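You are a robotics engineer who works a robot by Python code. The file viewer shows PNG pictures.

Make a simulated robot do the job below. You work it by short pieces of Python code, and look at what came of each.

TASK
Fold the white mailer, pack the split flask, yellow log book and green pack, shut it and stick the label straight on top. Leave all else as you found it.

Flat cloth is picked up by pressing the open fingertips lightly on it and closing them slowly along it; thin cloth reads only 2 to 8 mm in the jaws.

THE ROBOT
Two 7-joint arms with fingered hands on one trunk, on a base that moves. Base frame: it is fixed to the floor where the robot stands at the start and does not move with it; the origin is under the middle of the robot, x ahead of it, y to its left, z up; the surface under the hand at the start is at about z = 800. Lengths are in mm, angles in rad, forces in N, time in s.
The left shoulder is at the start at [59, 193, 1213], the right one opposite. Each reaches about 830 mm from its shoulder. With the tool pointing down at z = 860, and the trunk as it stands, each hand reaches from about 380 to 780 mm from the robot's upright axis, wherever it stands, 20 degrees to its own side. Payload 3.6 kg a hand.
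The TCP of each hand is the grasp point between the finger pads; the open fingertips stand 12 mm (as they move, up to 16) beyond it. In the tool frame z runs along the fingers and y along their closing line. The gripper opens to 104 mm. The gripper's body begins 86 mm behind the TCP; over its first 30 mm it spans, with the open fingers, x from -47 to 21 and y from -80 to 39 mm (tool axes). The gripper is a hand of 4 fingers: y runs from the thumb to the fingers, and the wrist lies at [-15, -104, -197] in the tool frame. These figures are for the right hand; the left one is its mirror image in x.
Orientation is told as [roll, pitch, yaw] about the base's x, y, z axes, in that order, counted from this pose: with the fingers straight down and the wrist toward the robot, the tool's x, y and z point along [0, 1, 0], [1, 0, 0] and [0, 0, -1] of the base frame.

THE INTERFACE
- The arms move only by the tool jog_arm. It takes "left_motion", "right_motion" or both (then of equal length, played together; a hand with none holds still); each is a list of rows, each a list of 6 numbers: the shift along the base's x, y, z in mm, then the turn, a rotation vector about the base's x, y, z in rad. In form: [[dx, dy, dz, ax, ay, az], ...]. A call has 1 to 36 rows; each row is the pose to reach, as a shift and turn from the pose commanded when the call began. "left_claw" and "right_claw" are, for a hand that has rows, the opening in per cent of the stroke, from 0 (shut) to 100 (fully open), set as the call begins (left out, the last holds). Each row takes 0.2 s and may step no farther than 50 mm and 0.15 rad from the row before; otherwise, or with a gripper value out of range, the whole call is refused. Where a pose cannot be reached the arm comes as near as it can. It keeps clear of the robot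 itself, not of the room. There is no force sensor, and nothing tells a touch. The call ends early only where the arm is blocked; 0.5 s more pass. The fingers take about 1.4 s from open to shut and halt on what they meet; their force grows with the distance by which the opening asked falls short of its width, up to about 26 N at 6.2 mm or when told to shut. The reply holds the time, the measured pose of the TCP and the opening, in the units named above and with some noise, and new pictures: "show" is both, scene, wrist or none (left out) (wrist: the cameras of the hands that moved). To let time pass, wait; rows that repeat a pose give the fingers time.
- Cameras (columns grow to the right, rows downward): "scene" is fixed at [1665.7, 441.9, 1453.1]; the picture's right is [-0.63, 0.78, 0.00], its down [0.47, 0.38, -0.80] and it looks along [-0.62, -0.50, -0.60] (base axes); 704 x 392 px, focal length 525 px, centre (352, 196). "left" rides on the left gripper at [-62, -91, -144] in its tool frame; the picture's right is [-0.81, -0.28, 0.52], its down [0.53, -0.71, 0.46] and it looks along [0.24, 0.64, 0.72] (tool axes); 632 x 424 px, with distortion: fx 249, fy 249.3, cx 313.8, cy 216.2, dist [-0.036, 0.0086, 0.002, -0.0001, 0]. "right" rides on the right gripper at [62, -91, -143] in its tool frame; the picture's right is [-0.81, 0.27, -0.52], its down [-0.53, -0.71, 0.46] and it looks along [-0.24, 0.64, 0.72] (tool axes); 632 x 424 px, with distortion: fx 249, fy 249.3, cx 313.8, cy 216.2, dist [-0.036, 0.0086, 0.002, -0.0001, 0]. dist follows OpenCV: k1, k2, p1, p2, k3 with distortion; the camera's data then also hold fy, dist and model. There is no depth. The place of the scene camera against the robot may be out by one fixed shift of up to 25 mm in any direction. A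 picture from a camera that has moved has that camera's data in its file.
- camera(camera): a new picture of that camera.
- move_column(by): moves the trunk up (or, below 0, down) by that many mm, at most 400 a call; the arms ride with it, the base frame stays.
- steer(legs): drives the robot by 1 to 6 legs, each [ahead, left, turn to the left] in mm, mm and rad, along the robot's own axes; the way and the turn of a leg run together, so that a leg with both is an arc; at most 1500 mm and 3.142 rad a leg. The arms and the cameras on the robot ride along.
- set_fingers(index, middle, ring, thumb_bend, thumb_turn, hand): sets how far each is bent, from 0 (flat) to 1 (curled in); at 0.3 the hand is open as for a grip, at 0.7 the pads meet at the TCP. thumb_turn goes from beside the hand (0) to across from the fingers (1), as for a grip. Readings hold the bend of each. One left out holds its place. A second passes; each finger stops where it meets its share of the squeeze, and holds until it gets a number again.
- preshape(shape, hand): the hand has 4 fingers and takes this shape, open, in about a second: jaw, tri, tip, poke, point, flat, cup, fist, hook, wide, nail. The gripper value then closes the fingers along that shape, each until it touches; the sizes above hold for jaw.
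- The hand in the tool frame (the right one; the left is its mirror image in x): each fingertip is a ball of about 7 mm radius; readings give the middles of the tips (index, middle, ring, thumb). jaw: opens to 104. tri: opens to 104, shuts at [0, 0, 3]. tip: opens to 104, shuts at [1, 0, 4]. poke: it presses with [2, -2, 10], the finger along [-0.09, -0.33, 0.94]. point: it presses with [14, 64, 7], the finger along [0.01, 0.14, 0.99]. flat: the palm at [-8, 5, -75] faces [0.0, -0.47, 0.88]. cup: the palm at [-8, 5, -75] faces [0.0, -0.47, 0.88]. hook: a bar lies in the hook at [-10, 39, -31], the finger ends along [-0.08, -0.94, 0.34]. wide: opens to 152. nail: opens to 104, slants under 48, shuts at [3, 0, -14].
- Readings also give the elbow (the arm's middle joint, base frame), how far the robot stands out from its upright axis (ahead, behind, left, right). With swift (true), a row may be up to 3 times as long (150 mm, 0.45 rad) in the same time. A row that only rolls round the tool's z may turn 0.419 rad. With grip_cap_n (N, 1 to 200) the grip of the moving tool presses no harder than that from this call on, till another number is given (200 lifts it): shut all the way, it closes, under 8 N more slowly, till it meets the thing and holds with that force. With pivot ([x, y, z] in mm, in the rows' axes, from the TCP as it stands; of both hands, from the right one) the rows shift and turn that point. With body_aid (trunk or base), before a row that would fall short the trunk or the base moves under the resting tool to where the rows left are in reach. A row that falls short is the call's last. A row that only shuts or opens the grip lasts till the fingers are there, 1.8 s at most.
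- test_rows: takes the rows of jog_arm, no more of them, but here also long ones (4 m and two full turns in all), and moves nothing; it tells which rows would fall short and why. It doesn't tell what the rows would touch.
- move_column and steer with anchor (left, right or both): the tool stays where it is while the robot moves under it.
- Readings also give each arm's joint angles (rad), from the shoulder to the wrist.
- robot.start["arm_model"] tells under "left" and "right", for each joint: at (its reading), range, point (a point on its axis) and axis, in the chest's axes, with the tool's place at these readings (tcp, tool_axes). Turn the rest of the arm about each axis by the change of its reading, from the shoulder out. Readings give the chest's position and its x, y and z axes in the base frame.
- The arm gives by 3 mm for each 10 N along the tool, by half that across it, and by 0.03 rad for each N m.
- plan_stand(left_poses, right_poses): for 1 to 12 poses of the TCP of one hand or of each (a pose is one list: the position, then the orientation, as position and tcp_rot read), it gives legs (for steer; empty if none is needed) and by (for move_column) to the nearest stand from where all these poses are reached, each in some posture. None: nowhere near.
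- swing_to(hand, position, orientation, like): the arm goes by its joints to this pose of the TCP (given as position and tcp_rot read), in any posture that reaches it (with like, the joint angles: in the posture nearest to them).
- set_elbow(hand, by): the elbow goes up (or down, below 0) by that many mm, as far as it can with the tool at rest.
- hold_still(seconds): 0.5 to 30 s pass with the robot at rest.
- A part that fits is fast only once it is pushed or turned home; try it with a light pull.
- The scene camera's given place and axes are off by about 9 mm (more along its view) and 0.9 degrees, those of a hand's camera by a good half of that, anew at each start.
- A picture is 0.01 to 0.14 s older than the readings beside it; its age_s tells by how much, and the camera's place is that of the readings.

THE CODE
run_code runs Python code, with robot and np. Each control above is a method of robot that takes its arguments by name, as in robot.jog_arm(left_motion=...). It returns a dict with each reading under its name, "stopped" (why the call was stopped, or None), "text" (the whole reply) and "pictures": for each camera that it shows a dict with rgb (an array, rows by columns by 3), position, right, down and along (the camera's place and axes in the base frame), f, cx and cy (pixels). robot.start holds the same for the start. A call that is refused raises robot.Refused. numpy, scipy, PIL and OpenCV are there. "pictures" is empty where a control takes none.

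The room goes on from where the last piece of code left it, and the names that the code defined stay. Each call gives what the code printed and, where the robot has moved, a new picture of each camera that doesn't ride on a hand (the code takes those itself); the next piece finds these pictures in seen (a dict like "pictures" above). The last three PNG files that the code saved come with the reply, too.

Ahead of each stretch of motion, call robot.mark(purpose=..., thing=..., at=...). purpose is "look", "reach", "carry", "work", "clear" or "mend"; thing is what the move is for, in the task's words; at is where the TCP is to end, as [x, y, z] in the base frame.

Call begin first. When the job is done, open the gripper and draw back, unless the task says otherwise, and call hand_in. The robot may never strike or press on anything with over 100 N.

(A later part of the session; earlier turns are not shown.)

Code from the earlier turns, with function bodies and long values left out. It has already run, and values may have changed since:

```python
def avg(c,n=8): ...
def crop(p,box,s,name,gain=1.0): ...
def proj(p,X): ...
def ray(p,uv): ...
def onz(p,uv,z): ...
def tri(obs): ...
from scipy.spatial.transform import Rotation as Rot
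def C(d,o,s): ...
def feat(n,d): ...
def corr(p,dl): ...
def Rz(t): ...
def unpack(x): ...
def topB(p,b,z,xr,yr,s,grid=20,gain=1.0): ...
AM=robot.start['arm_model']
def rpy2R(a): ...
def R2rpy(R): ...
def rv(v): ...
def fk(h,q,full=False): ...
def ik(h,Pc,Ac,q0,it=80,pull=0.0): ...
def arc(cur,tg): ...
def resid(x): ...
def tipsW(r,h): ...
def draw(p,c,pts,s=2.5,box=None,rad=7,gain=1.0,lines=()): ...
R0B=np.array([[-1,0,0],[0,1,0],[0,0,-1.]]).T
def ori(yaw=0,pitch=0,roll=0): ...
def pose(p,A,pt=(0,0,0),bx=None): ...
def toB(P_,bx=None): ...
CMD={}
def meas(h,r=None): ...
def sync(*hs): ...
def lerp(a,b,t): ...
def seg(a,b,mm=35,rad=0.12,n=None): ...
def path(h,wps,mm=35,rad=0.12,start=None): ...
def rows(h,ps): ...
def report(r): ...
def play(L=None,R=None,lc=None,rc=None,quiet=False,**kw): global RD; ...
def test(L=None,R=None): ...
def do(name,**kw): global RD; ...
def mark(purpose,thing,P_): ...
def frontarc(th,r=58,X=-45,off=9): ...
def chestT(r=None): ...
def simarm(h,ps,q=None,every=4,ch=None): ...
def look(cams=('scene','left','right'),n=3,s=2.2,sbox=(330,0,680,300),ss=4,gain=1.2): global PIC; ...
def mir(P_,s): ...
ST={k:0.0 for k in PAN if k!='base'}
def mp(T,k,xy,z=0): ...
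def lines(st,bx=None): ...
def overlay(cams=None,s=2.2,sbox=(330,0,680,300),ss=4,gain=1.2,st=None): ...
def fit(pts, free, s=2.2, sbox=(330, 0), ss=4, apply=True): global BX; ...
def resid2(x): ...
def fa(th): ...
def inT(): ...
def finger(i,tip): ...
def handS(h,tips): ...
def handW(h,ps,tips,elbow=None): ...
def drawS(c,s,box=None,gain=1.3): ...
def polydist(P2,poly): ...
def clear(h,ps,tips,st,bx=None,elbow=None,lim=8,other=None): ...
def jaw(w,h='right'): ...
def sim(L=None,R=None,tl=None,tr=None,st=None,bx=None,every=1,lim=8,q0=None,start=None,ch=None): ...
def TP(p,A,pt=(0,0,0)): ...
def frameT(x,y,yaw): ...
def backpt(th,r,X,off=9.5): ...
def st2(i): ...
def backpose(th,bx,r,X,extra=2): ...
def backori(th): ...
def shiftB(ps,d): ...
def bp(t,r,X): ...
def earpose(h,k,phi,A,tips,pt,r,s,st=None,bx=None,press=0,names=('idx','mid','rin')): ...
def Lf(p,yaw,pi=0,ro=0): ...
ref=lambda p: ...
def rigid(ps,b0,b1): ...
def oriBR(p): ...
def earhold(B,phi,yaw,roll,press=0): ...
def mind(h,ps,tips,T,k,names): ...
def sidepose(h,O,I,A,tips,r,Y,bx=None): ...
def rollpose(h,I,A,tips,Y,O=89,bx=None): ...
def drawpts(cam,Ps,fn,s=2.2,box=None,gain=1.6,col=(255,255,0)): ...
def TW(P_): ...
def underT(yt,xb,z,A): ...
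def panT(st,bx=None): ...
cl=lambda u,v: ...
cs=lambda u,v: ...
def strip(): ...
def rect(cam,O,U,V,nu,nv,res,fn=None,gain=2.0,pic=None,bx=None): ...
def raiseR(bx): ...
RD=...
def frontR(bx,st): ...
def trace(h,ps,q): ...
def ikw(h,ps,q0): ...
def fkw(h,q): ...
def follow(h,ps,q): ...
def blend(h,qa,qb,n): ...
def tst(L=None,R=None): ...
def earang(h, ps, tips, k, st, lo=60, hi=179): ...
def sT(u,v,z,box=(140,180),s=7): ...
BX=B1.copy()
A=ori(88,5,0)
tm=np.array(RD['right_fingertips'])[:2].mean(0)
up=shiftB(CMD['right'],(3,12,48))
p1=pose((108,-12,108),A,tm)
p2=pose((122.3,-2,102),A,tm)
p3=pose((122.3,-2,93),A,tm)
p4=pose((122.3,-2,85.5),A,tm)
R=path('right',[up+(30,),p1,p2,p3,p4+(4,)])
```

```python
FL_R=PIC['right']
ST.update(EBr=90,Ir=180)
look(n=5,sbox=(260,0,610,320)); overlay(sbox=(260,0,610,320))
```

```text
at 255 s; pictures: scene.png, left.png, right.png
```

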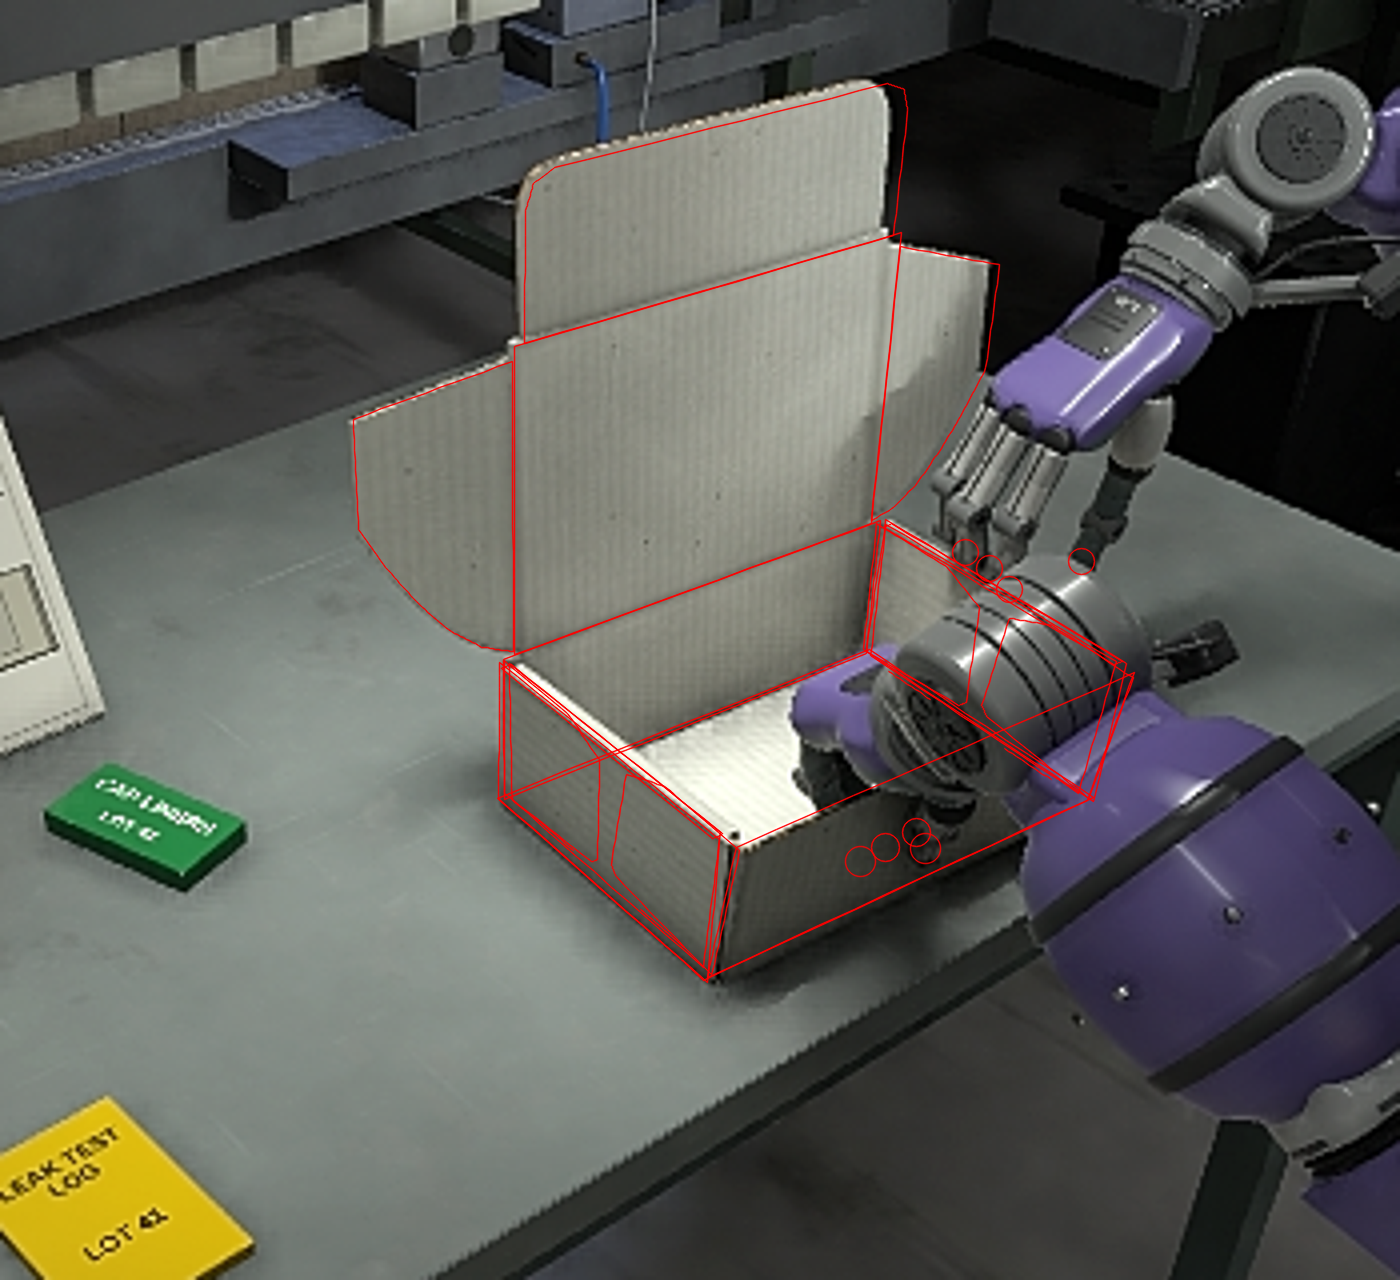

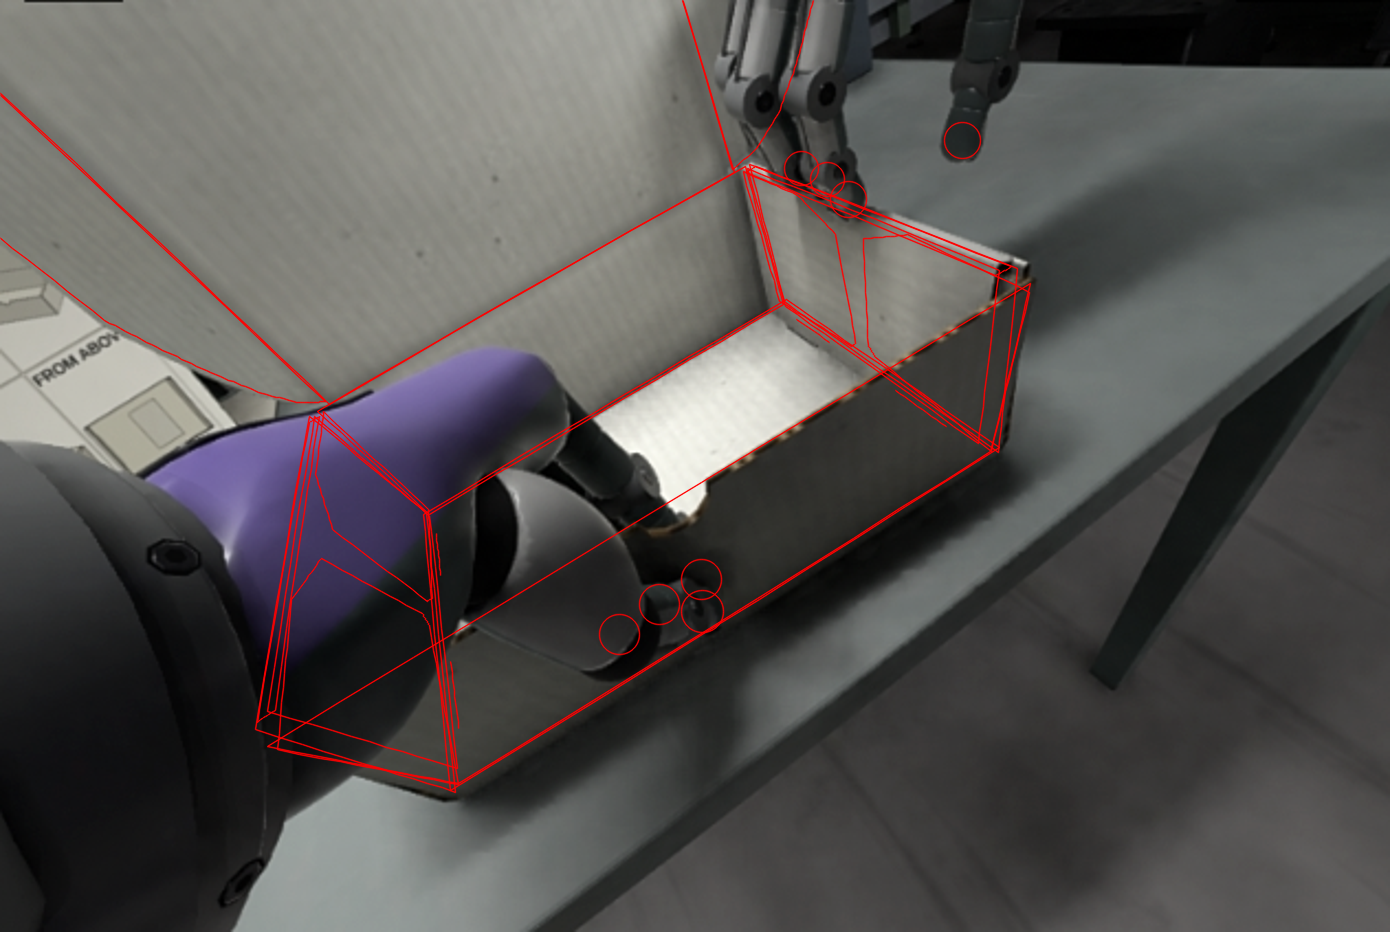

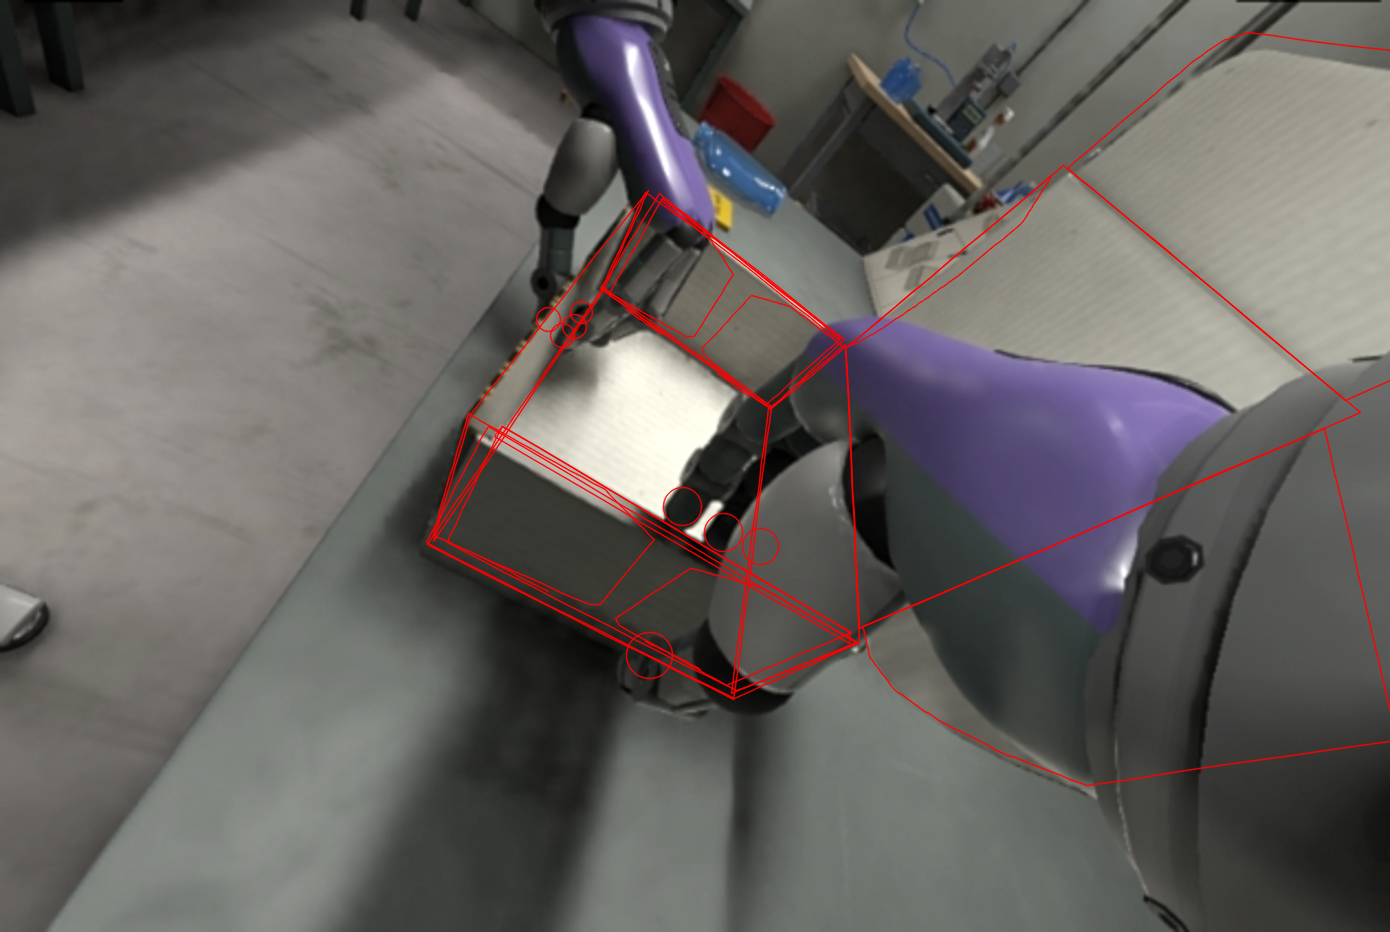

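```python
SB=(260,0)
fit([('scene','L',(-116.5,325),(510,342)),('scene','L',(116.5,325),(886,230)),('scene','Wl',(-189.1,291.9),(350,422)),('scene','Wr',(189.1,291.9),(988,263)),
('scene','base',(-126.3,-82),(712,980)),('scene','base',(-126.3,82),(502,800)),('right','L',(-116.5,325),(1072,174)),('right','Or',(126.3,-83),(424,547)),('right','Or',(210,-83),(482,435)),
('left','Or',(210,-83),(1022,266)),('left','base',(126.3,-82),(1003,448)),('left','base',(-126.3,-82),(456,796)),('left','L',(116.5,165),(733,172)),('left','L',(-116.5,165),(325,403))],['x','y','yaw','B','L','Wl','Wr'],sbox=SB)
inT(); T=panT(ST); print(toB(mp(T,'L',(0,165))),toB(mp(T,'L',(0,325))),toB(mp(T,'T',(0,401.5))))
print(R0B)
```

```text
{'x': 1.2, 'y': -1.5, 'yaw': 0.7, 'B': 85.3, 'L': -0.7, 'Wl': -32.0, 'Wr': 0.7} res [1.  0.8 0.5 0.6 0.5 0.2 0.9 0.4 2.5 0.7 1.4 0.3 0.3 2.6]
box in table frame [-113.9   18.4    0. ] -4.3
[ 0.   87.51 84.09] [  0.   102.39 243.4 ] [ -0.   108.37 319.64]
[[-1.  0.  0.]
 [ 0.  1.  0.]
 [ 0.  0. -1.]]
at 255 s; pictures: none, as the robot has not moved
```

```python
def tuckpose(psi,lean=0,lead=0,X=84,t=52,yaw=0):
    st=dict(ST);st['T']=psi;st['L']=ST['L']+lean
    T=panT(st); p=toB(mp(T,'T',(X,325+t),-1.2)); a=st['B']-90+st['L']+psi
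    return pose(p,rv([np.radians(a+lead),0,0])@ori(yaw,0,90),(0,0,3)),st
ST0=dict(ST)
pin,_=tuckpose(ST['T'],0,3)
A1=lerp((np.zeros(3),ori(88,5,0)),(np.zeros(3),ori(0,0,90)),0.22)[1]; A2=lerp((np.zeros(3),ori(88,5,0)),(np.zeros(3),ori(0,0,90)),0.7)[1]
R=path('right',[shiftB(CMD['right'],(2,0,22)),pose((165,-8,165),A1),pose((178,30,262),A2),shiftB(pin,(62,-8,5)),shiftB(pin,(25,0,1)),pin],mm=42,rad=0.14)
print(len(R),tst(R=R)); q=sim(R=R,lim=12)
arc=[(5,3,8),(12,4,10),(20,4,10),(28,4,9),(36,3,8),(45,3,7),(54,2,6),(63,2,5),(72,2,3),(81,2,1),(89,2,-1),(96,2,-3)]
R2=[tuckpose(*a)[0] for a in arc]; S2_=[tuckpose(*a)[1] for a in arc]
print(tst(R=R+R2[:36-len(R)])); q2=sim(R=R2,tr=jaw(2),st=lambda i:S2_[i],q0=q,lim=12); print(q['right'].round(2),q2['right'].round(2))
```

```text
19 every row is in reach
0  R q4=1.4 q6=1.1 {}
1  R q4=1.4 q6=1.1 {}
2  R q4=1.4 q6=1.1 {}
3  R q4=1.4 q6=1.1 {}
4  R q4=1.4 q6=1.1 {}
5  R q4=1.4 q6=1.1 {}
6  R q4=1.4 q6=1.0 {}
7  R q4=1.4 q6=1.0 {}
8  R q4=1.4 q6=1.0 {}
9  R q4=1.4 q6=0.9 {}
10  R q4=1.4 q6=0.8 {}
11  R q4=1.5 q6=0.7 {}
12  R q4=1.4 q6=0.6 {}
13  R q4=1.4 q6=0.5 {}
14  R q4=1.4 q6=0.4 {}
15  R q4=1.5 q6=0.3 {}
16  R q4=1.5 q6=0.2 {}
17  R q4=1.4 q6=0.2 {}
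18  R q4=1.4 q6=0.1 {}
every row is in reach
0  R q4=1.4 q6=0.2 {T: idx6:-1o}
1  R q4=1.4 q6=0.3 {T: idx6:-1o}
2  R q4=1.4 q6=0.4 {T: idx6:-1o}
3  R q4=1.3 q6=0.5 {T: idx6:-1o}
4  R q4=1.3 q6=0.6 {T: idx6:-1o}
5  R q4=1.2 q6=0.8 {T: idx6:-1o}
6  R q4=1.1 q6=0.9 {T: idx6:-1o}
7  R q4=1.0 q6=1.0 {T: idx6:-1o}
8  R q4=0.9 q6=1.2 {T: idx6:-1o}
9  R q4=0.7 q6=1.3 {T: idx6:-0o, Wr: palm:9i}
10  R q4=0.5 q6=1.5 {T: mid6:-0o, Wr: palm:6i}
11  R q4=0.2 q6=1.7 {T: mid6:-1o, Wr: palm:2i}
[ 1.55  0.61 -1.28  1.39 -0.15  0.12  2.96] [ 1.43  0.02 -0.43  0.19 -0.52  1.68  1.19]
at 255 s; pictures: scene
```

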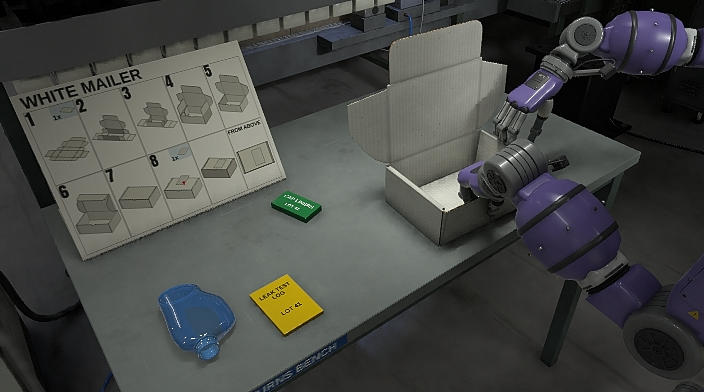

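```python
def tuckpose(psi,lean=0,lead=0,X=80,t=51,roll=60):
    st=dict(ST0);st['T']=psi;st['L']=ST0['L']+lean
    T=panT(st); p=toB(mp(T,'T',(X,325+t),-1.2)); a=st['B']-90+st['L']+psi
    return pose(p,rv([np.radians(a+lead),0,0])@ori(0,0,roll),(0,0,3)),st
pin,_=tuckpose(ST0['T'],0,3)
Ae=ori(0,-2,60)
A1=lerp((np.zeros(3),ori(88,5,0)),(np.zeros(3),Ae),0.25)[1]; A2=lerp((np.zeros(3),ori(88,5,0)),(np.zeros(3),Ae),0.72)[1]
R=path('right',[shiftB(CMD['right'],(2,0,22)),pose((160,-5,170),A1),pose((168,42,275),A2),shiftB(pin,(55,-6,22)),shiftB(pin,(22,0,10)),pin],mm=45,rad=0.14)
print(len(R),tst(R=R)); q=sim(R=R,lim=14)
arc=[(5,3,7),(12,4,9),(20,4,9),(28,4,8),(36,3,7),(45,3,6),(54,2,5),(63,2,4),(72,2,3),(81,2,1),(90,2,-1),(98,2,-3)]
R2=[tuckpose(*a)[0] for a in arc]; S2_=[tuckpose(*a)[1] for a in arc]
print(tst(R=R+R2[:36-len(R)])); q2=sim(R=R2,tr=jaw(2),st=lambda i:S2_[i],q0=q,lim=12); print(q['right'].round(2),q2['right'].round(2))
```

```text
17 every row is in reach
0  R q4=1.4 q6=1.1 {}
1  R q4=1.4 q6=1.1 {}
2  R q4=1.4 q6=1.1 {}
3  R q4=1.5 q6=1.1 {}
4  R q4=1.5 q6=1.0 {}
5  R q4=1.5 q6=1.0 {}
6  R q4=1.5 q6=1.0 {}
7  R q4=1.5 q6=0.8 {}
8  R q4=1.5 q6=0.6 {}
9  R q4=1.6 q6=0.4 {}
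10  R q4=1.6 q6=0.4 {}
11  R q4=1.6 q6=0.3 {}
12  R q4=1.6 q6=0.2 {}
13  R q4=1.5 q6=0.2 {}
14  R q4=1.5 q6=0.1 {}
15  R q4=1.5 q6=0.1 {}
16  R q4=1.5 q6=0.0 {}
every row is in reach
0  R q4=1.6 q6=-0.2 {T: idx6:-1o}
1  R q4=1.7 q6=-0.3 {T: idx6:-1o}
2  R q4=1.7 q6=-0.3 {T: idx6:-1o}
3  R q4=1.7 q6=-0.4 {T: idx6:-1o}
4  R q4=1.7 q6=-0.3 {T: idx6:-1o}
5  R q4=1.7 q6=-0.3 {T: idx6:-1o}
6  R IK2 q4=1.7 q6=-0.2 {T: idx6:-1o}
7  R IK25 q4=1.7 q6=-0.5 {T: idx6:-1o}
8  R IK33 q4=1.6 q6=-0.7 {T: idx6:-1o}
9  R IK41 q4=1.6 q6=-0.9 {T: idx6:-0o}
10  R IK46 q4=1.5 q6=-1.1 {T: mid6:-0o}
11  R IK49 q4=1.4 q6=-1.2 {T: mid6:-1o}
[ 2.33  0.49 -2.23  1.45  0.24  0.02  2.97] [ 1.7   0.55 -2.01  1.37 -1.71 -1.25  2.97]
at 255 s; pictures: scene
```

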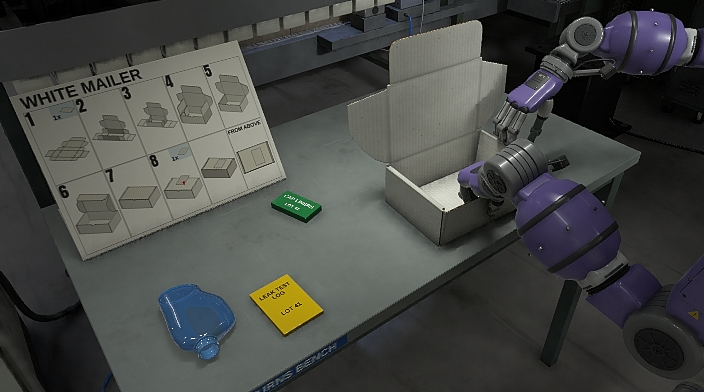

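```python
print(robot.start['right_joint angles'],robot.start['left_joint angles']); print(np.round(AM['right']['range'],2).tolist(),np.round(AM['left']['range'],2).tolist())
qn=np.array(RD['right_joint angles'])
def wingpose(dx,dy,s,yaw=-5,roll=78,claw=45,st=None):
    T=panT(st or ST0); p=toB(mp(T,'L',(116.5+dx,165+s),-1.2-dy))
    return pose(p,rv([np.radians(-5),0,0])@ori(yaw,0,roll),jaw(claw*1.04)[3])
WS=[(95,30,62,-12),(55,22,55,-12),(48,-5,54,-10),(40,-30,60,-8),(24,-47,70,-5),(5,-53,80,-3),(-15,-53,85,0),(-36,-53,88,0)]
for roll in (60,75,85):
  for q0 in (qn,np.array([qn[0],qn[1],qn[2],qn[3],qn[4]+np.pi,-qn[5],qn[6]-np.pi])):
    pin,_=tuckpose(ST0['T'],0,3,roll=roll)
    q,e=follow('right',path('right',[pin]),q0); out=[(q.round(2).tolist(),round(e))]
    for i,a in enumerate(arc):
        q,e=ikw('right',tuckpose(*a,roll=roll)[0],q)
        if i%4==3: out.append((q.round(2).tolist(),round(e)))
    for i,w in enumerate(WS):
        q,e=follow('right',path('right',[wingpose(*w)],start=fkw('right',q)),q)
        if i in(1,4,7): out.append((q.round(2).tolist(),round(e)))
    print(roll); [print('  ',o) for o in out]
```

```text
[1.323, 0.75, -0.876, 2.094, -2.473, 1.627, -2.166] [0.386, 0.422, 0.147, 2.396, 0.424, -1.703, 0.215]
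[[-1.15, 2.97], [-0.4, 2.57], [-2.57, 2.57], [0.03, 2.51], [-2.86, 2.86], [-2.01, 2.01], [-3.0, 3.0]] [[-1.15, 2.97], [-0.4, 2.57], [-2.57, 2.57], [0.03, 2.51], [-2.86, 2.86], [-2.01, 2.01], [-3.0, 3.0]]
60
   ([2.33, 0.49, -2.23, 1.45, 0.24, 0.02, 2.97], 0)
   ([1.68, 0.72, -1.51, 1.75, -0.57, -0.35, 2.7], 0)
   ([1.37, 0.7, -1.35, 1.69, -1.49, -0.53, 2.97], 25)
   ([1.7, 0.55, -2.01, 1.37, -1.71, -1.25, 2.97], 49)
   ([1.33, 0.61, -1.2, 1.14, -0.4, 0.16, 2.97], 0)
   ([1.35, 0.74, -1.31, 1.45, -0.34, 0.07, 2.97], 0)
   ([1.48, 0.62, -1.43, 1.41, -0.28, 0.06, 2.97], 0)
60
   ([1.64, 0.56, -1.11, 1.45, 1.24, -0.65, 1.26], 0)
   ([1.25, 0.6, -0.91, 1.75, 0.35, -0.3, 1.42], 0)
   ([0.95, 0.41, -0.65, 1.62, -0.06, 0.19, 1.17], 0)
   ([0.92, 0.23, -0.52, 1.22, -0.21, 0.86, 0.82], 0)
   ([1.44, 0.64, -1.42, 1.14, 0.39, 0.16, 2.32], 0)
   ([1.41, 0.75, -1.4, 1.45, 0.39, 0.07, 2.29], 0)
   ([1.52, 0.63, -1.5, 1.41, 0.41, 0.06, 2.32], 0)
75
   ([1.95, 0.63, -1.77, 1.44, 0.03, 0.03, 2.97], 0)
   ([1.21, 0.56, -0.88, 1.56, -0.55, 0.11, 2.43], 0)
   ([0.94, 0.22, -0.39, 1.36, -0.69, 0.66, 1.79], 0)
   ([1.05, 0.06, -0.24, 0.9, -0.66, 1.25, 1.2], 0)
   ([1.33, 0.61, -1.2, 1.14, -0.4, 0.16, 2.97], 0)
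   ([1.35, 0.74, -1.31, 1.45, -0.34, 0.07, 2.97], 0)
   ([1.48, 0.62, -1.43, 1.41, -0.28, 0.06, 2.97], 0)
75
   ([1.61, 0.61, -1.22, 1.44, 1.49, -0.31, 1.18], 0)
   ([1.36, 0.64, -1.12, 1.56, 0.94, 0.14, 1.08], 0)
   ([1.31, 0.56, -1.2, 1.36, 0.67, 0.65, 0.9], 0)
   ([1.33, 0.37, -1.24, 0.9, 0.43, 1.2, 0.73], 0)
   ([1.54, 0.64, -1.61, 1.14, 0.9, 0.21, 1.94], 0)
   ([1.47, 0.75, -1.49, 1.45, 0.91, 0.1, 1.82], 0)
   ([1.57, 0.63, -1.58, 1.41, 0.92, 0.09, 1.86], 0)
85
   ([1.67, 0.63, -1.44, 1.41, -0.11, 0.08, 2.97], 0)
   ([1.12, 0.43, -0.71, 1.41, -0.46, 0.36, 2.3], 0)
   ([1.05, 0.21, -0.44, 1.13, -0.52, 0.89, 1.74], 0)
   ([1.27, 0.07, -0.38, 0.53, -0.55, 1.5, 1.19], 0)
   ([1.33, 0.61, -1.2, 1.14, -0.4, 0.16, 2.97], 0)
   ([1.35, 0.74, -1.31, 1.45, -0.34, 0.07, 2.97], 0)
   ([1.48, 0.62, -1.43, 1.41, -0.28, 0.06, 2.97], 0)
85
   ([1.52, 0.6, -1.19, 1.41, 1.94, -0.17, 0.77], 0)
   ([1.0, 0.24, -0.39, 1.41, 2.06, -0.53, -0.44], 0)
   ([1.0, 0.04, -0.13, 1.13, 2.22, -1.02, -1.22], 0)
   ([1.25, -0.01, -0.06, 0.53, 2.28, -1.56, -1.89], 0)
   ([1.15, 0.52, -0.8, 1.14, 1.88, -0.31, 0.41], 0)
   ([1.16, 0.67, -0.99, 1.45, 1.77, -0.21, 0.68], 0)
   ([1.27, 0.57, -1.08, 1.41, 1.71, -0.23, 0.77], 0)
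at 255 s; pictures: none, as the robot has not moved
```

```python
RO=72
pin,_=tuckpose(ST0['T'],0,3,roll=RO)
pre=shiftB(pin,(58,-4,20))
lift=shiftB(CMD['right'],(8,-4,28))
qa,e=follow('right',path('right',[lift]),qn)
for like in ([1.55,0.6,-1.15,1.45,1.4,-0.35,1.2],[1.3,0.5,-0.8,1.45,1.5,-0.4,0.8]):
    qb,e=ikw('right',pre,np.array(like)); print(qa.round(2),qb.round(2),e)
    Bp=blend('right',qa,qb,16)
    for i,p in enumerate(Bp):
        print(i,toB(p[0]).round(0),(Rz(BX[3]).T@p[1])[:,2].round(2),clear('right',p,RD['right_fingertips'],ST,None,None,25), round(Rot.from_matrix(p[1]@(Bp[i-1] if i else lift)[1].T).magnitude(),2))
```

```text
[ 1.49  0.59 -1.14  1.43 -1.48  1.11  2.32] [ 1.59  0.74 -1.11  1.51  1.61 -0.45  1.04] 0.15971369487703407
0 [126. -14. 146.] [-0.27 -0.02 -0.96] {} 0.19
1 [103. -14. 181.] [-0.45 -0.03 -0.89] {} 0.19
2 [ 86.  -9. 219.] [-0.6  -0.03 -0.8 ] {} 0.18
3 [ 77.   2. 256.] [-0.72 -0.01 -0.7 ] {} 0.17
4 [ 74.  16. 292.] [-0.81  0.02 -0.59] {} 0.17
5 [ 78.  35. 322.] [-0.87  0.06 -0.48] {} 0.16
6 [ 86.  56. 346.] [-0.91  0.12 -0.39] {} 0.16
7 [ 97.  77. 363.] [-0.93  0.17 -0.32] {} 0.15
8 [110.  98. 372.] [-0.93  0.22 -0.28] {} 0.15
9 [123. 116. 374.] [-0.93  0.26 -0.26] {} 0.15
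10 [134. 130. 369.] [-0.93  0.28 -0.26] {} 0.14
11 [143. 138. 359.] [-0.92  0.27 -0.28] {} 0.14
12 [147. 140. 346.] [-0.92  0.24 -0.3 ] {} 0.14
13 [148. 135. 333.] [-0.93  0.18 -0.32] {} 0.14
14 [146. 122. 322.] [-0.94  0.1  -0.32] {} 0.14
15 [141. 103. 315.] [-0.95 -0.01 -0.31] {} 0.15
[ 1.49  0.59 -1.14  1.43 -1.48  1.11  2.32] [ 1.43  0.65 -0.83  1.51  1.46 -0.61  1.03] 0.006177295279289336
0 [123. -11. 148.] [-0.29 -0.   -0.96] {} 0.21
1 [ 98.  -7. 186.] [-0.47 -0.   -0.88] {} 0.2
2 [ 81.   1. 227.] [-0.63  0.01 -0.78] {} 0.19
3 [ 73.  14. 267.] [-0.75  0.05 -0.66] {} 0.19
4 [ 72.  32. 304.] [-0.83  0.09 -0.54] {} 0.18
5 [ 79.  53. 335.] [-0.89  0.15 -0.43] {} 0.17
6 [ 91.  75. 359.] [-0.92  0.21 -0.34] {} 0.17
7 [105.  97. 375.] [-0.92  0.27 -0.28] {} 0.16
8 [121. 118. 381.] [-0.92  0.32 -0.24] {} 0.15
9 [135. 135. 380.] [-0.91  0.35 -0.23] {} 0.15
10 [147. 148. 372.] [-0.9   0.37 -0.24] {} 0.15
11 [154. 154. 360.] [-0.9   0.35 -0.27] {} 0.14
12 [157. 152. 345.] [-0.91  0.3  -0.29] {} 0.14
13 [154. 143. 332.] [-0.92  0.22 -0.32] {} 0.14
14 [149. 127. 321.] [-0.94  0.12 -0.32] {} 0.15
15 [141. 104. 315.] [-0.95 -0.01 -0.31] {} 0.15
at 255 s; pictures: none, as the robot has not moved
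```

```python
RO=75
pin,_=tuckpose(ST0['T'],0,3,roll=RO)
Ae=ori(0,-2,RO); I3=np.zeros(3)
A1=lerp((I3,ori(88,5,0)),(I3,Ae),0.25)[1]; A2=lerp((I3,ori(88,5,0)),(I3,Ae),0.72)[1]
R=path('right',[shiftB(CMD['right'],(2,0,22)),pose((160,-5,170),A1),pose((168,42,275),A2),shiftB(pin,(58,-6,15)),shiftB(pin,(24,0,6)),pin],mm=45,rad=0.145)
R2=[tuckpose(*a,roll=RO)[0] for a in arc]
t=tst(R=R+R2); print(len(R),t); q=sim(R=R,lim=14,every=3)
if t.startswith('every'):
    mark('reach','white mailer tuck flap',pin)
    play(R=R)
    look(n=3,sbox=(260,0,610,320)); overlay(sbox=(260,0,610,320))
```

```text
18 every row is in reach
0  R q4=1.4 q6=1.1 {}
3  R q4=1.4 q6=1.1 {}
6  R q4=1.4 q6=1.0 {}
9  R q4=1.5 q6=0.7 {}
12  R q4=1.5 q6=0.4 {}
15  R q4=1.5 q6=0.1 {}
17  R q4=1.4 q6=0.0 {}
left tcp [-12.5 -84.4  38.4] err [-0.4 -2.1  6.4] [11.  3. -1.] w 0.0 bend [0.7, 0.72, 0.72, 0.69, 1.0] elbow [ -61. -456.  101.]
   tips [[-5.5, -81.7, 35.9], [-22.6, -79.8, 33.7], [-38.9, -79.7, 32.9], [-10.6, -92.6, 36.1]] q [ 0.48  0.01  0.06  2.01 -2.74  1.42  2.98]
right tcp [ 82.2 105.9 296.5] err [-0.7 -1.7  1.6] [6. 0. 0.] w 41.3 bend [0.54, 0.54, 0.54, 0.54, 1.0] elbow [ 478. -192.  399.]
   tips [[76.5, 132.9, 300.5], [82.0, 133.4, 284.1], [89.1, 132.5, 270.0], [79.8, 76.4, 296.9]] q [ 1.96  0.64 -1.77  1.46  0.09  0.01  2.9 ]
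t 258.8 stopped None chest [ 145. -506.  420.] {"right joints allow a turn about the tool's z of": [0.524, -1.396]}
at 259 s; pictures: scene, scene.png, left.png, right.png
```

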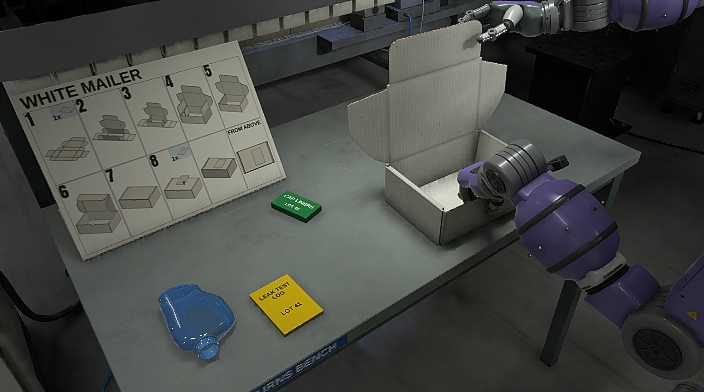

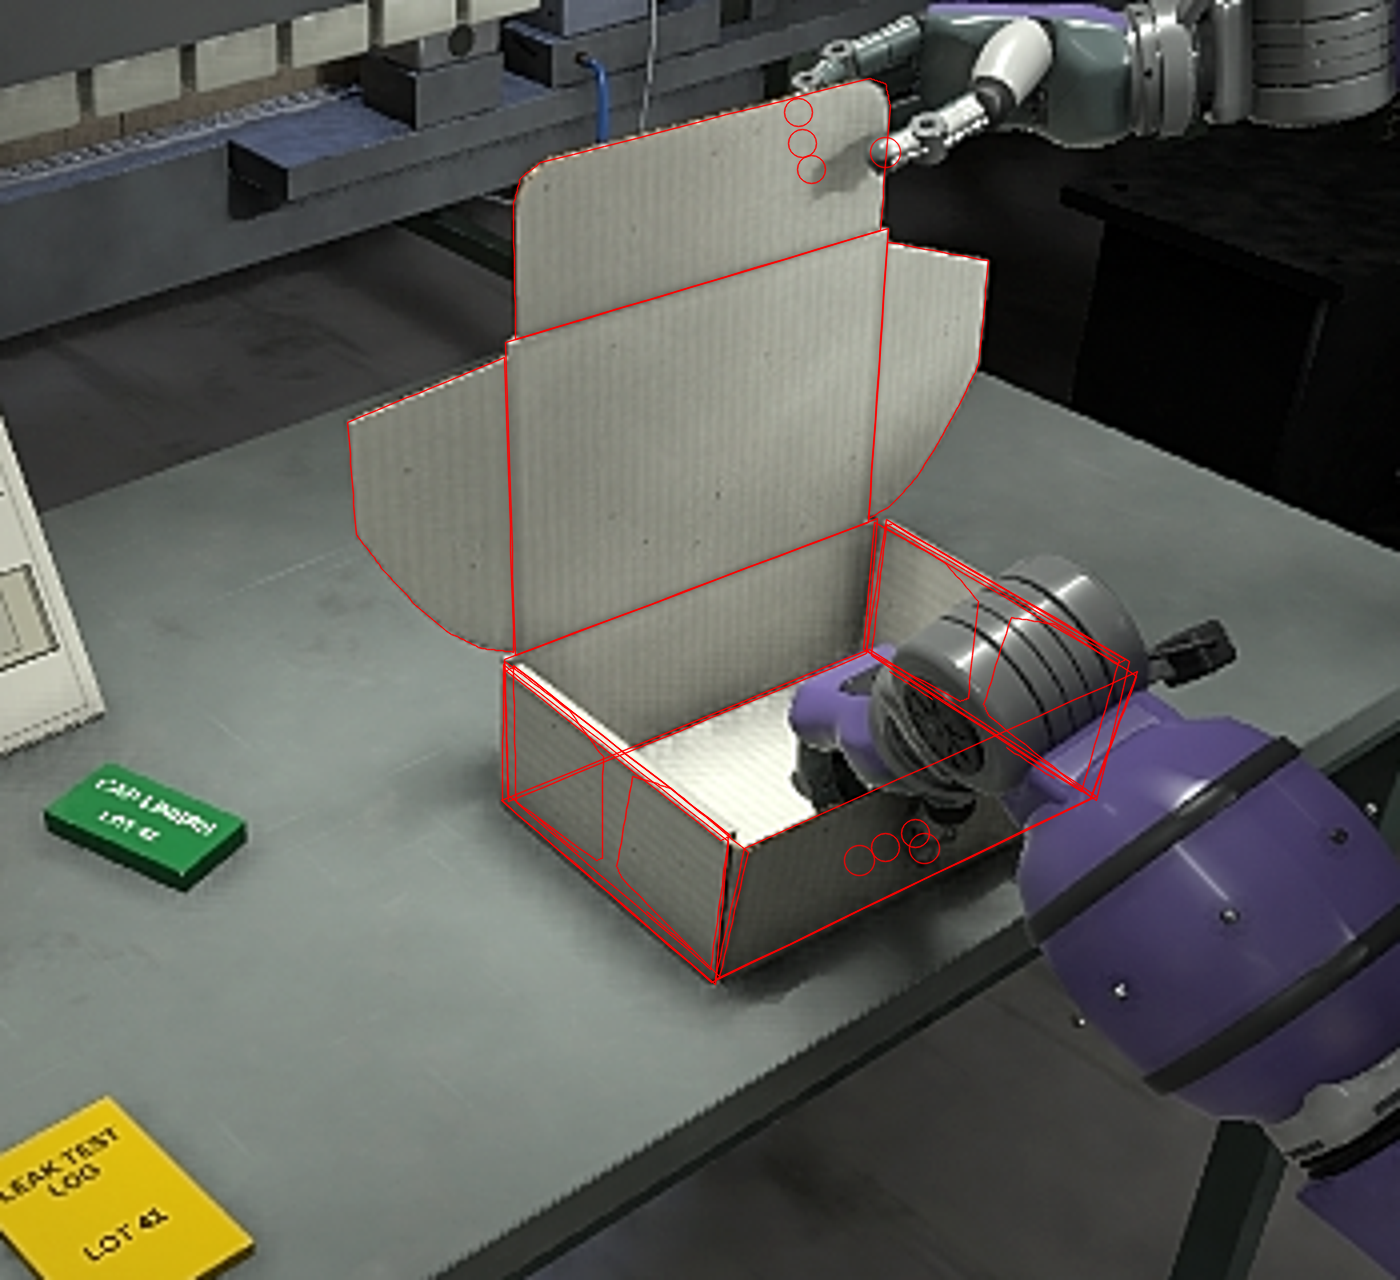

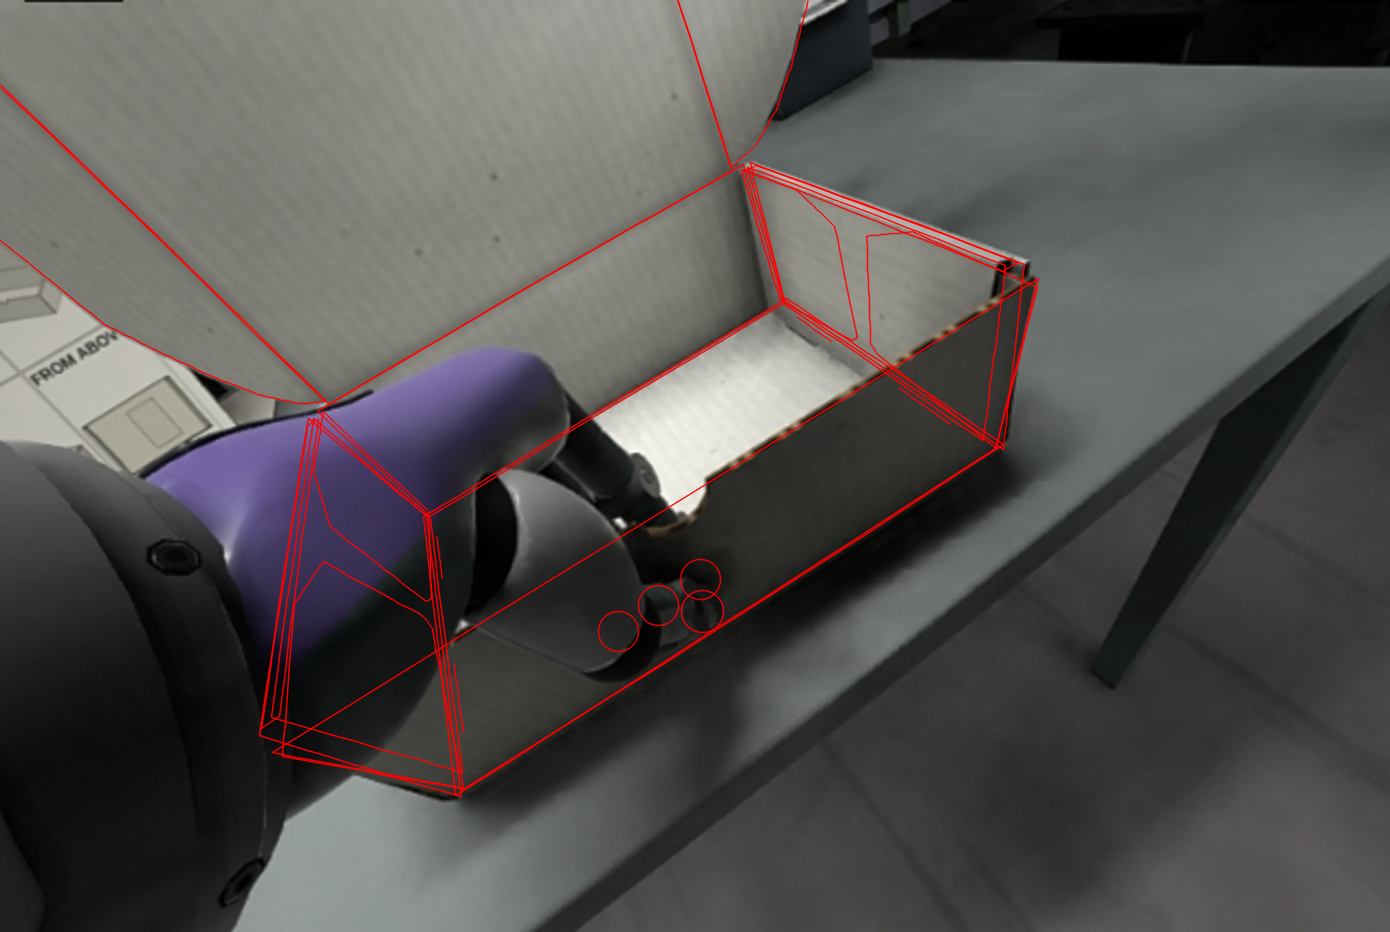

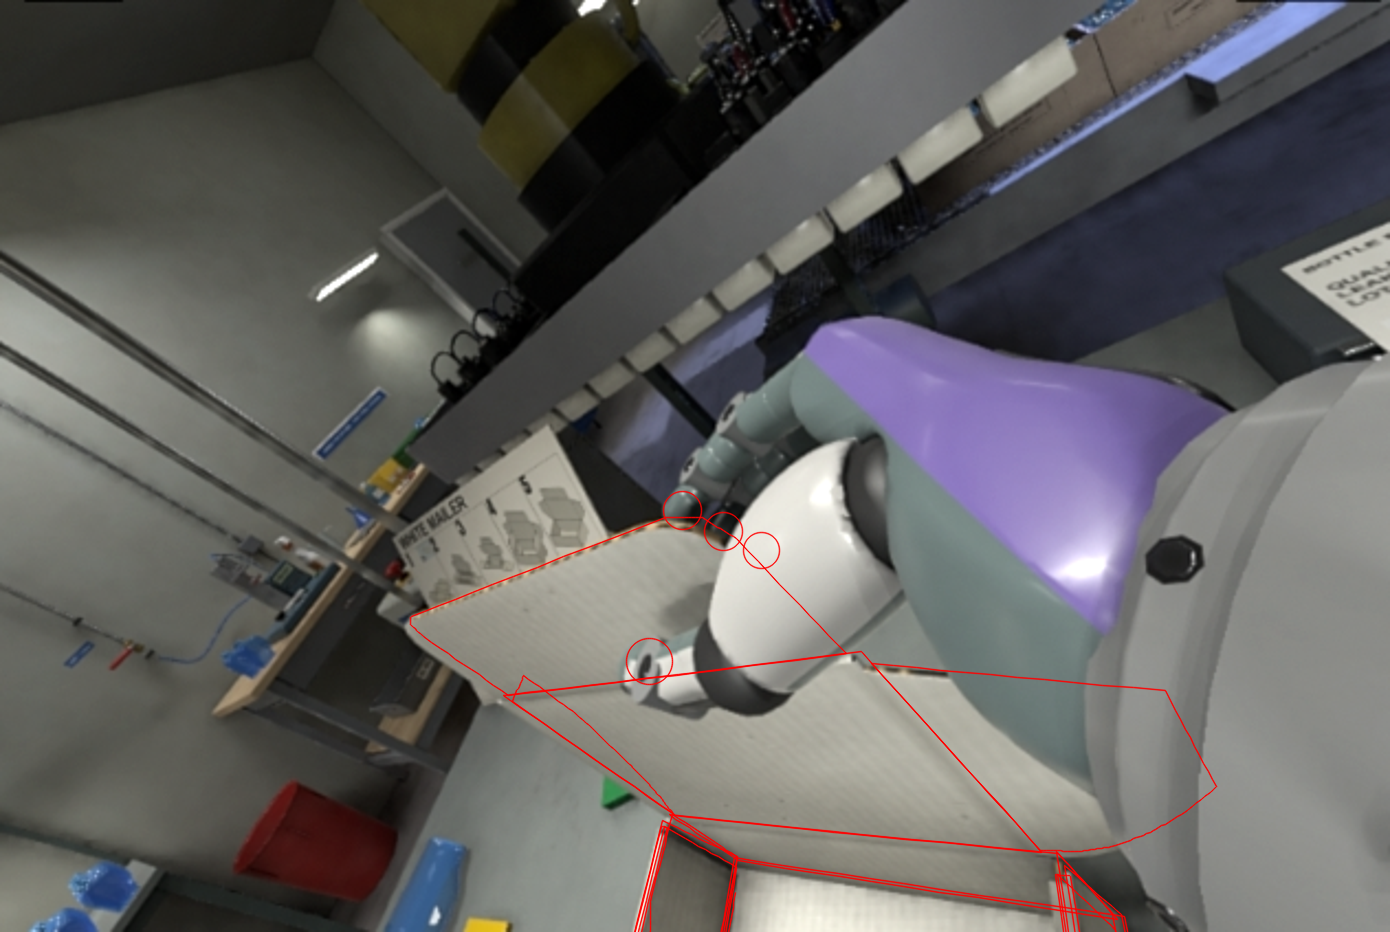

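```python
PL1=PIC['right']
mark('work','white mailer tuck flap',R2[-1])
t=tst(R=R2); print(t)
if t.startswith('every'):
    play(R=[CMD['right']],rc=0,quiet=True)
    play(R=R2)
    ST.update(T=98,L=ST0['L']+2)
    look(n=3,sbox=(260,0,610,320)); overlay(sbox=(260,0,610,320))
```

```text
every row is in reach
Traceback (most recent call last):
  File "code194", line 6, in <module>
    play(R=R2)
    ~~~~^^^^^^
  File "code10", line 50, in play
    RD=robot.jog_arm(**a)
Refused: row 1 steps farther than a row can; nothing moved
at 261 s; pictures: scene
```

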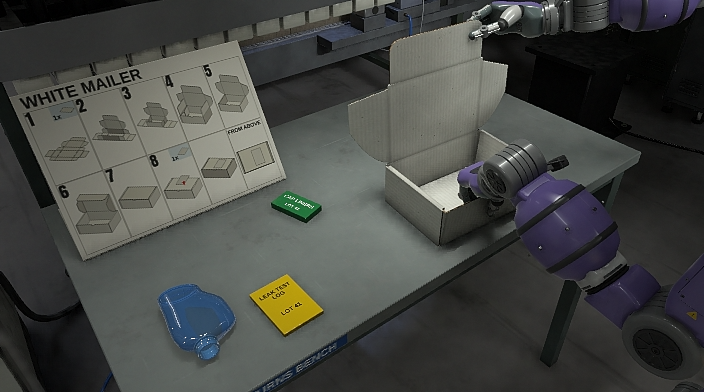

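```python
def flow(h,wps,mm=40,rad=0.135,start=None,smooth=0):
    # even rows along a polyline of poses; a third entry of a waypoint is the step in mm on the way to it
    cur=start or CMD[h]; D=[cur]; C=[0.]
    for w in wps:
        m=w[2] if len(w)>2 else mm
        c=max(np.linalg.norm(w[0]-cur[0])/m,Rot.from_matrix(w[1]@cur[1].T).magnitude()/rad,1e-6)
        D.append(w[:2]); C.append(C[-1]+c); cur=w[:2]
    n=max(1,int(np.ceil(C[-1]-1e-6))); out=[]
    for s in np.linspace(0,C[-1],n+1)[1:]:
        i=min(max(np.searchsorted(C,s-1e-9)-1,0),len(D)-2); out.append(lerp(D[i],D[i+1],(s-C[i])/(C[i+1]-C[i])))
    return out
report(RD)
R2f=flow('right',R2,mm=14,rad=0.125); t=tst(R=R2f); print(len(R2f),t)
if t.startswith('every'):
    play(R=R2f)
    ST.update(T=98,L=ST0['L']+2)
    look(n=3,sbox=(260,0,610,320)); overlay(sbox=(260,0,610,320))
```

```text
left tcp [-12.5 -84.4  38.4] err [-0.4 -2.1  6.4] [11.  3. -1.] w 0.0 bend [0.7, 0.72, 0.72, 0.69, 1.0] elbow [ -61. -456.  101.]
   tips [[-5.5, -81.7, 35.9], [-22.6, -79.8, 33.7], [-38.9, -79.7, 32.9], [-10.6, -92.6, 36.1]] q [ 0.48  0.01  0.06  2.01 -2.74  1.42  2.98]
right tcp [ 82.  105.2 296.1] err [-0.9 -2.4  1.2] [6. 0. 0.] w 0.0 bend [0.7, 0.7, 0.71, 0.7, 1.0] elbow [ 479. -194.  398.]
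   tips [[78.3, 110.8, 301.0], [81.5, 109.9, 284.5], [88.4, 110.1, 268.3], [78.9, 97.5, 295.4]] q [ 1.96  0.64 -1.77  1.47  0.09  0.01  2.9 ]
t 260.7 stopped None chest [ 145. -506.  420.] {"right joints allow a turn about the tool's z of": [0.524, -1.396]}
14 every row is in reach
left tcp [-12.7 -84.4  38.4] err [-0.6 -2.1  6.4] [12.  3. -4.] w 0.0 bend [0.7, 0.71, 0.72, 0.69, 1.0] elbow [ -60. -454.  105.]
   tips [[-5.8, -81.7, 35.9], [-20.3, -79.9, 32.1], [-39.1, -79.6, 33.0], [-10.8, -92.6, 36.1]] q [ 0.48  0.01  0.06  2.01 -2.74  1.42  2.98]
right tcp [ 84.2  43.5 245.6] err [ 1.3 -2.9  6.1] [29.  9. -7.] w 0.0 bend [0.65, 0.68, 0.71, 0.75, 0.99] elbow [ 346. -265.  181.]
   tips [[78.1, 39.3, 256.1], [83.1, 59.4, 253.2], [91.3, 71.3, 252.3], [81.8, 36.3, 244.7]] q [ 1.06  0.12 -0.36  0.93 -0.51  1.21  1.13]
t 264.4 stopped None chest [ 145. -508.  422.] {"right joints allow a turn about the tool's z of": [4.712, -6.283]}
at 264 s; pictures: scene, scene.png, left.png, right.png
```

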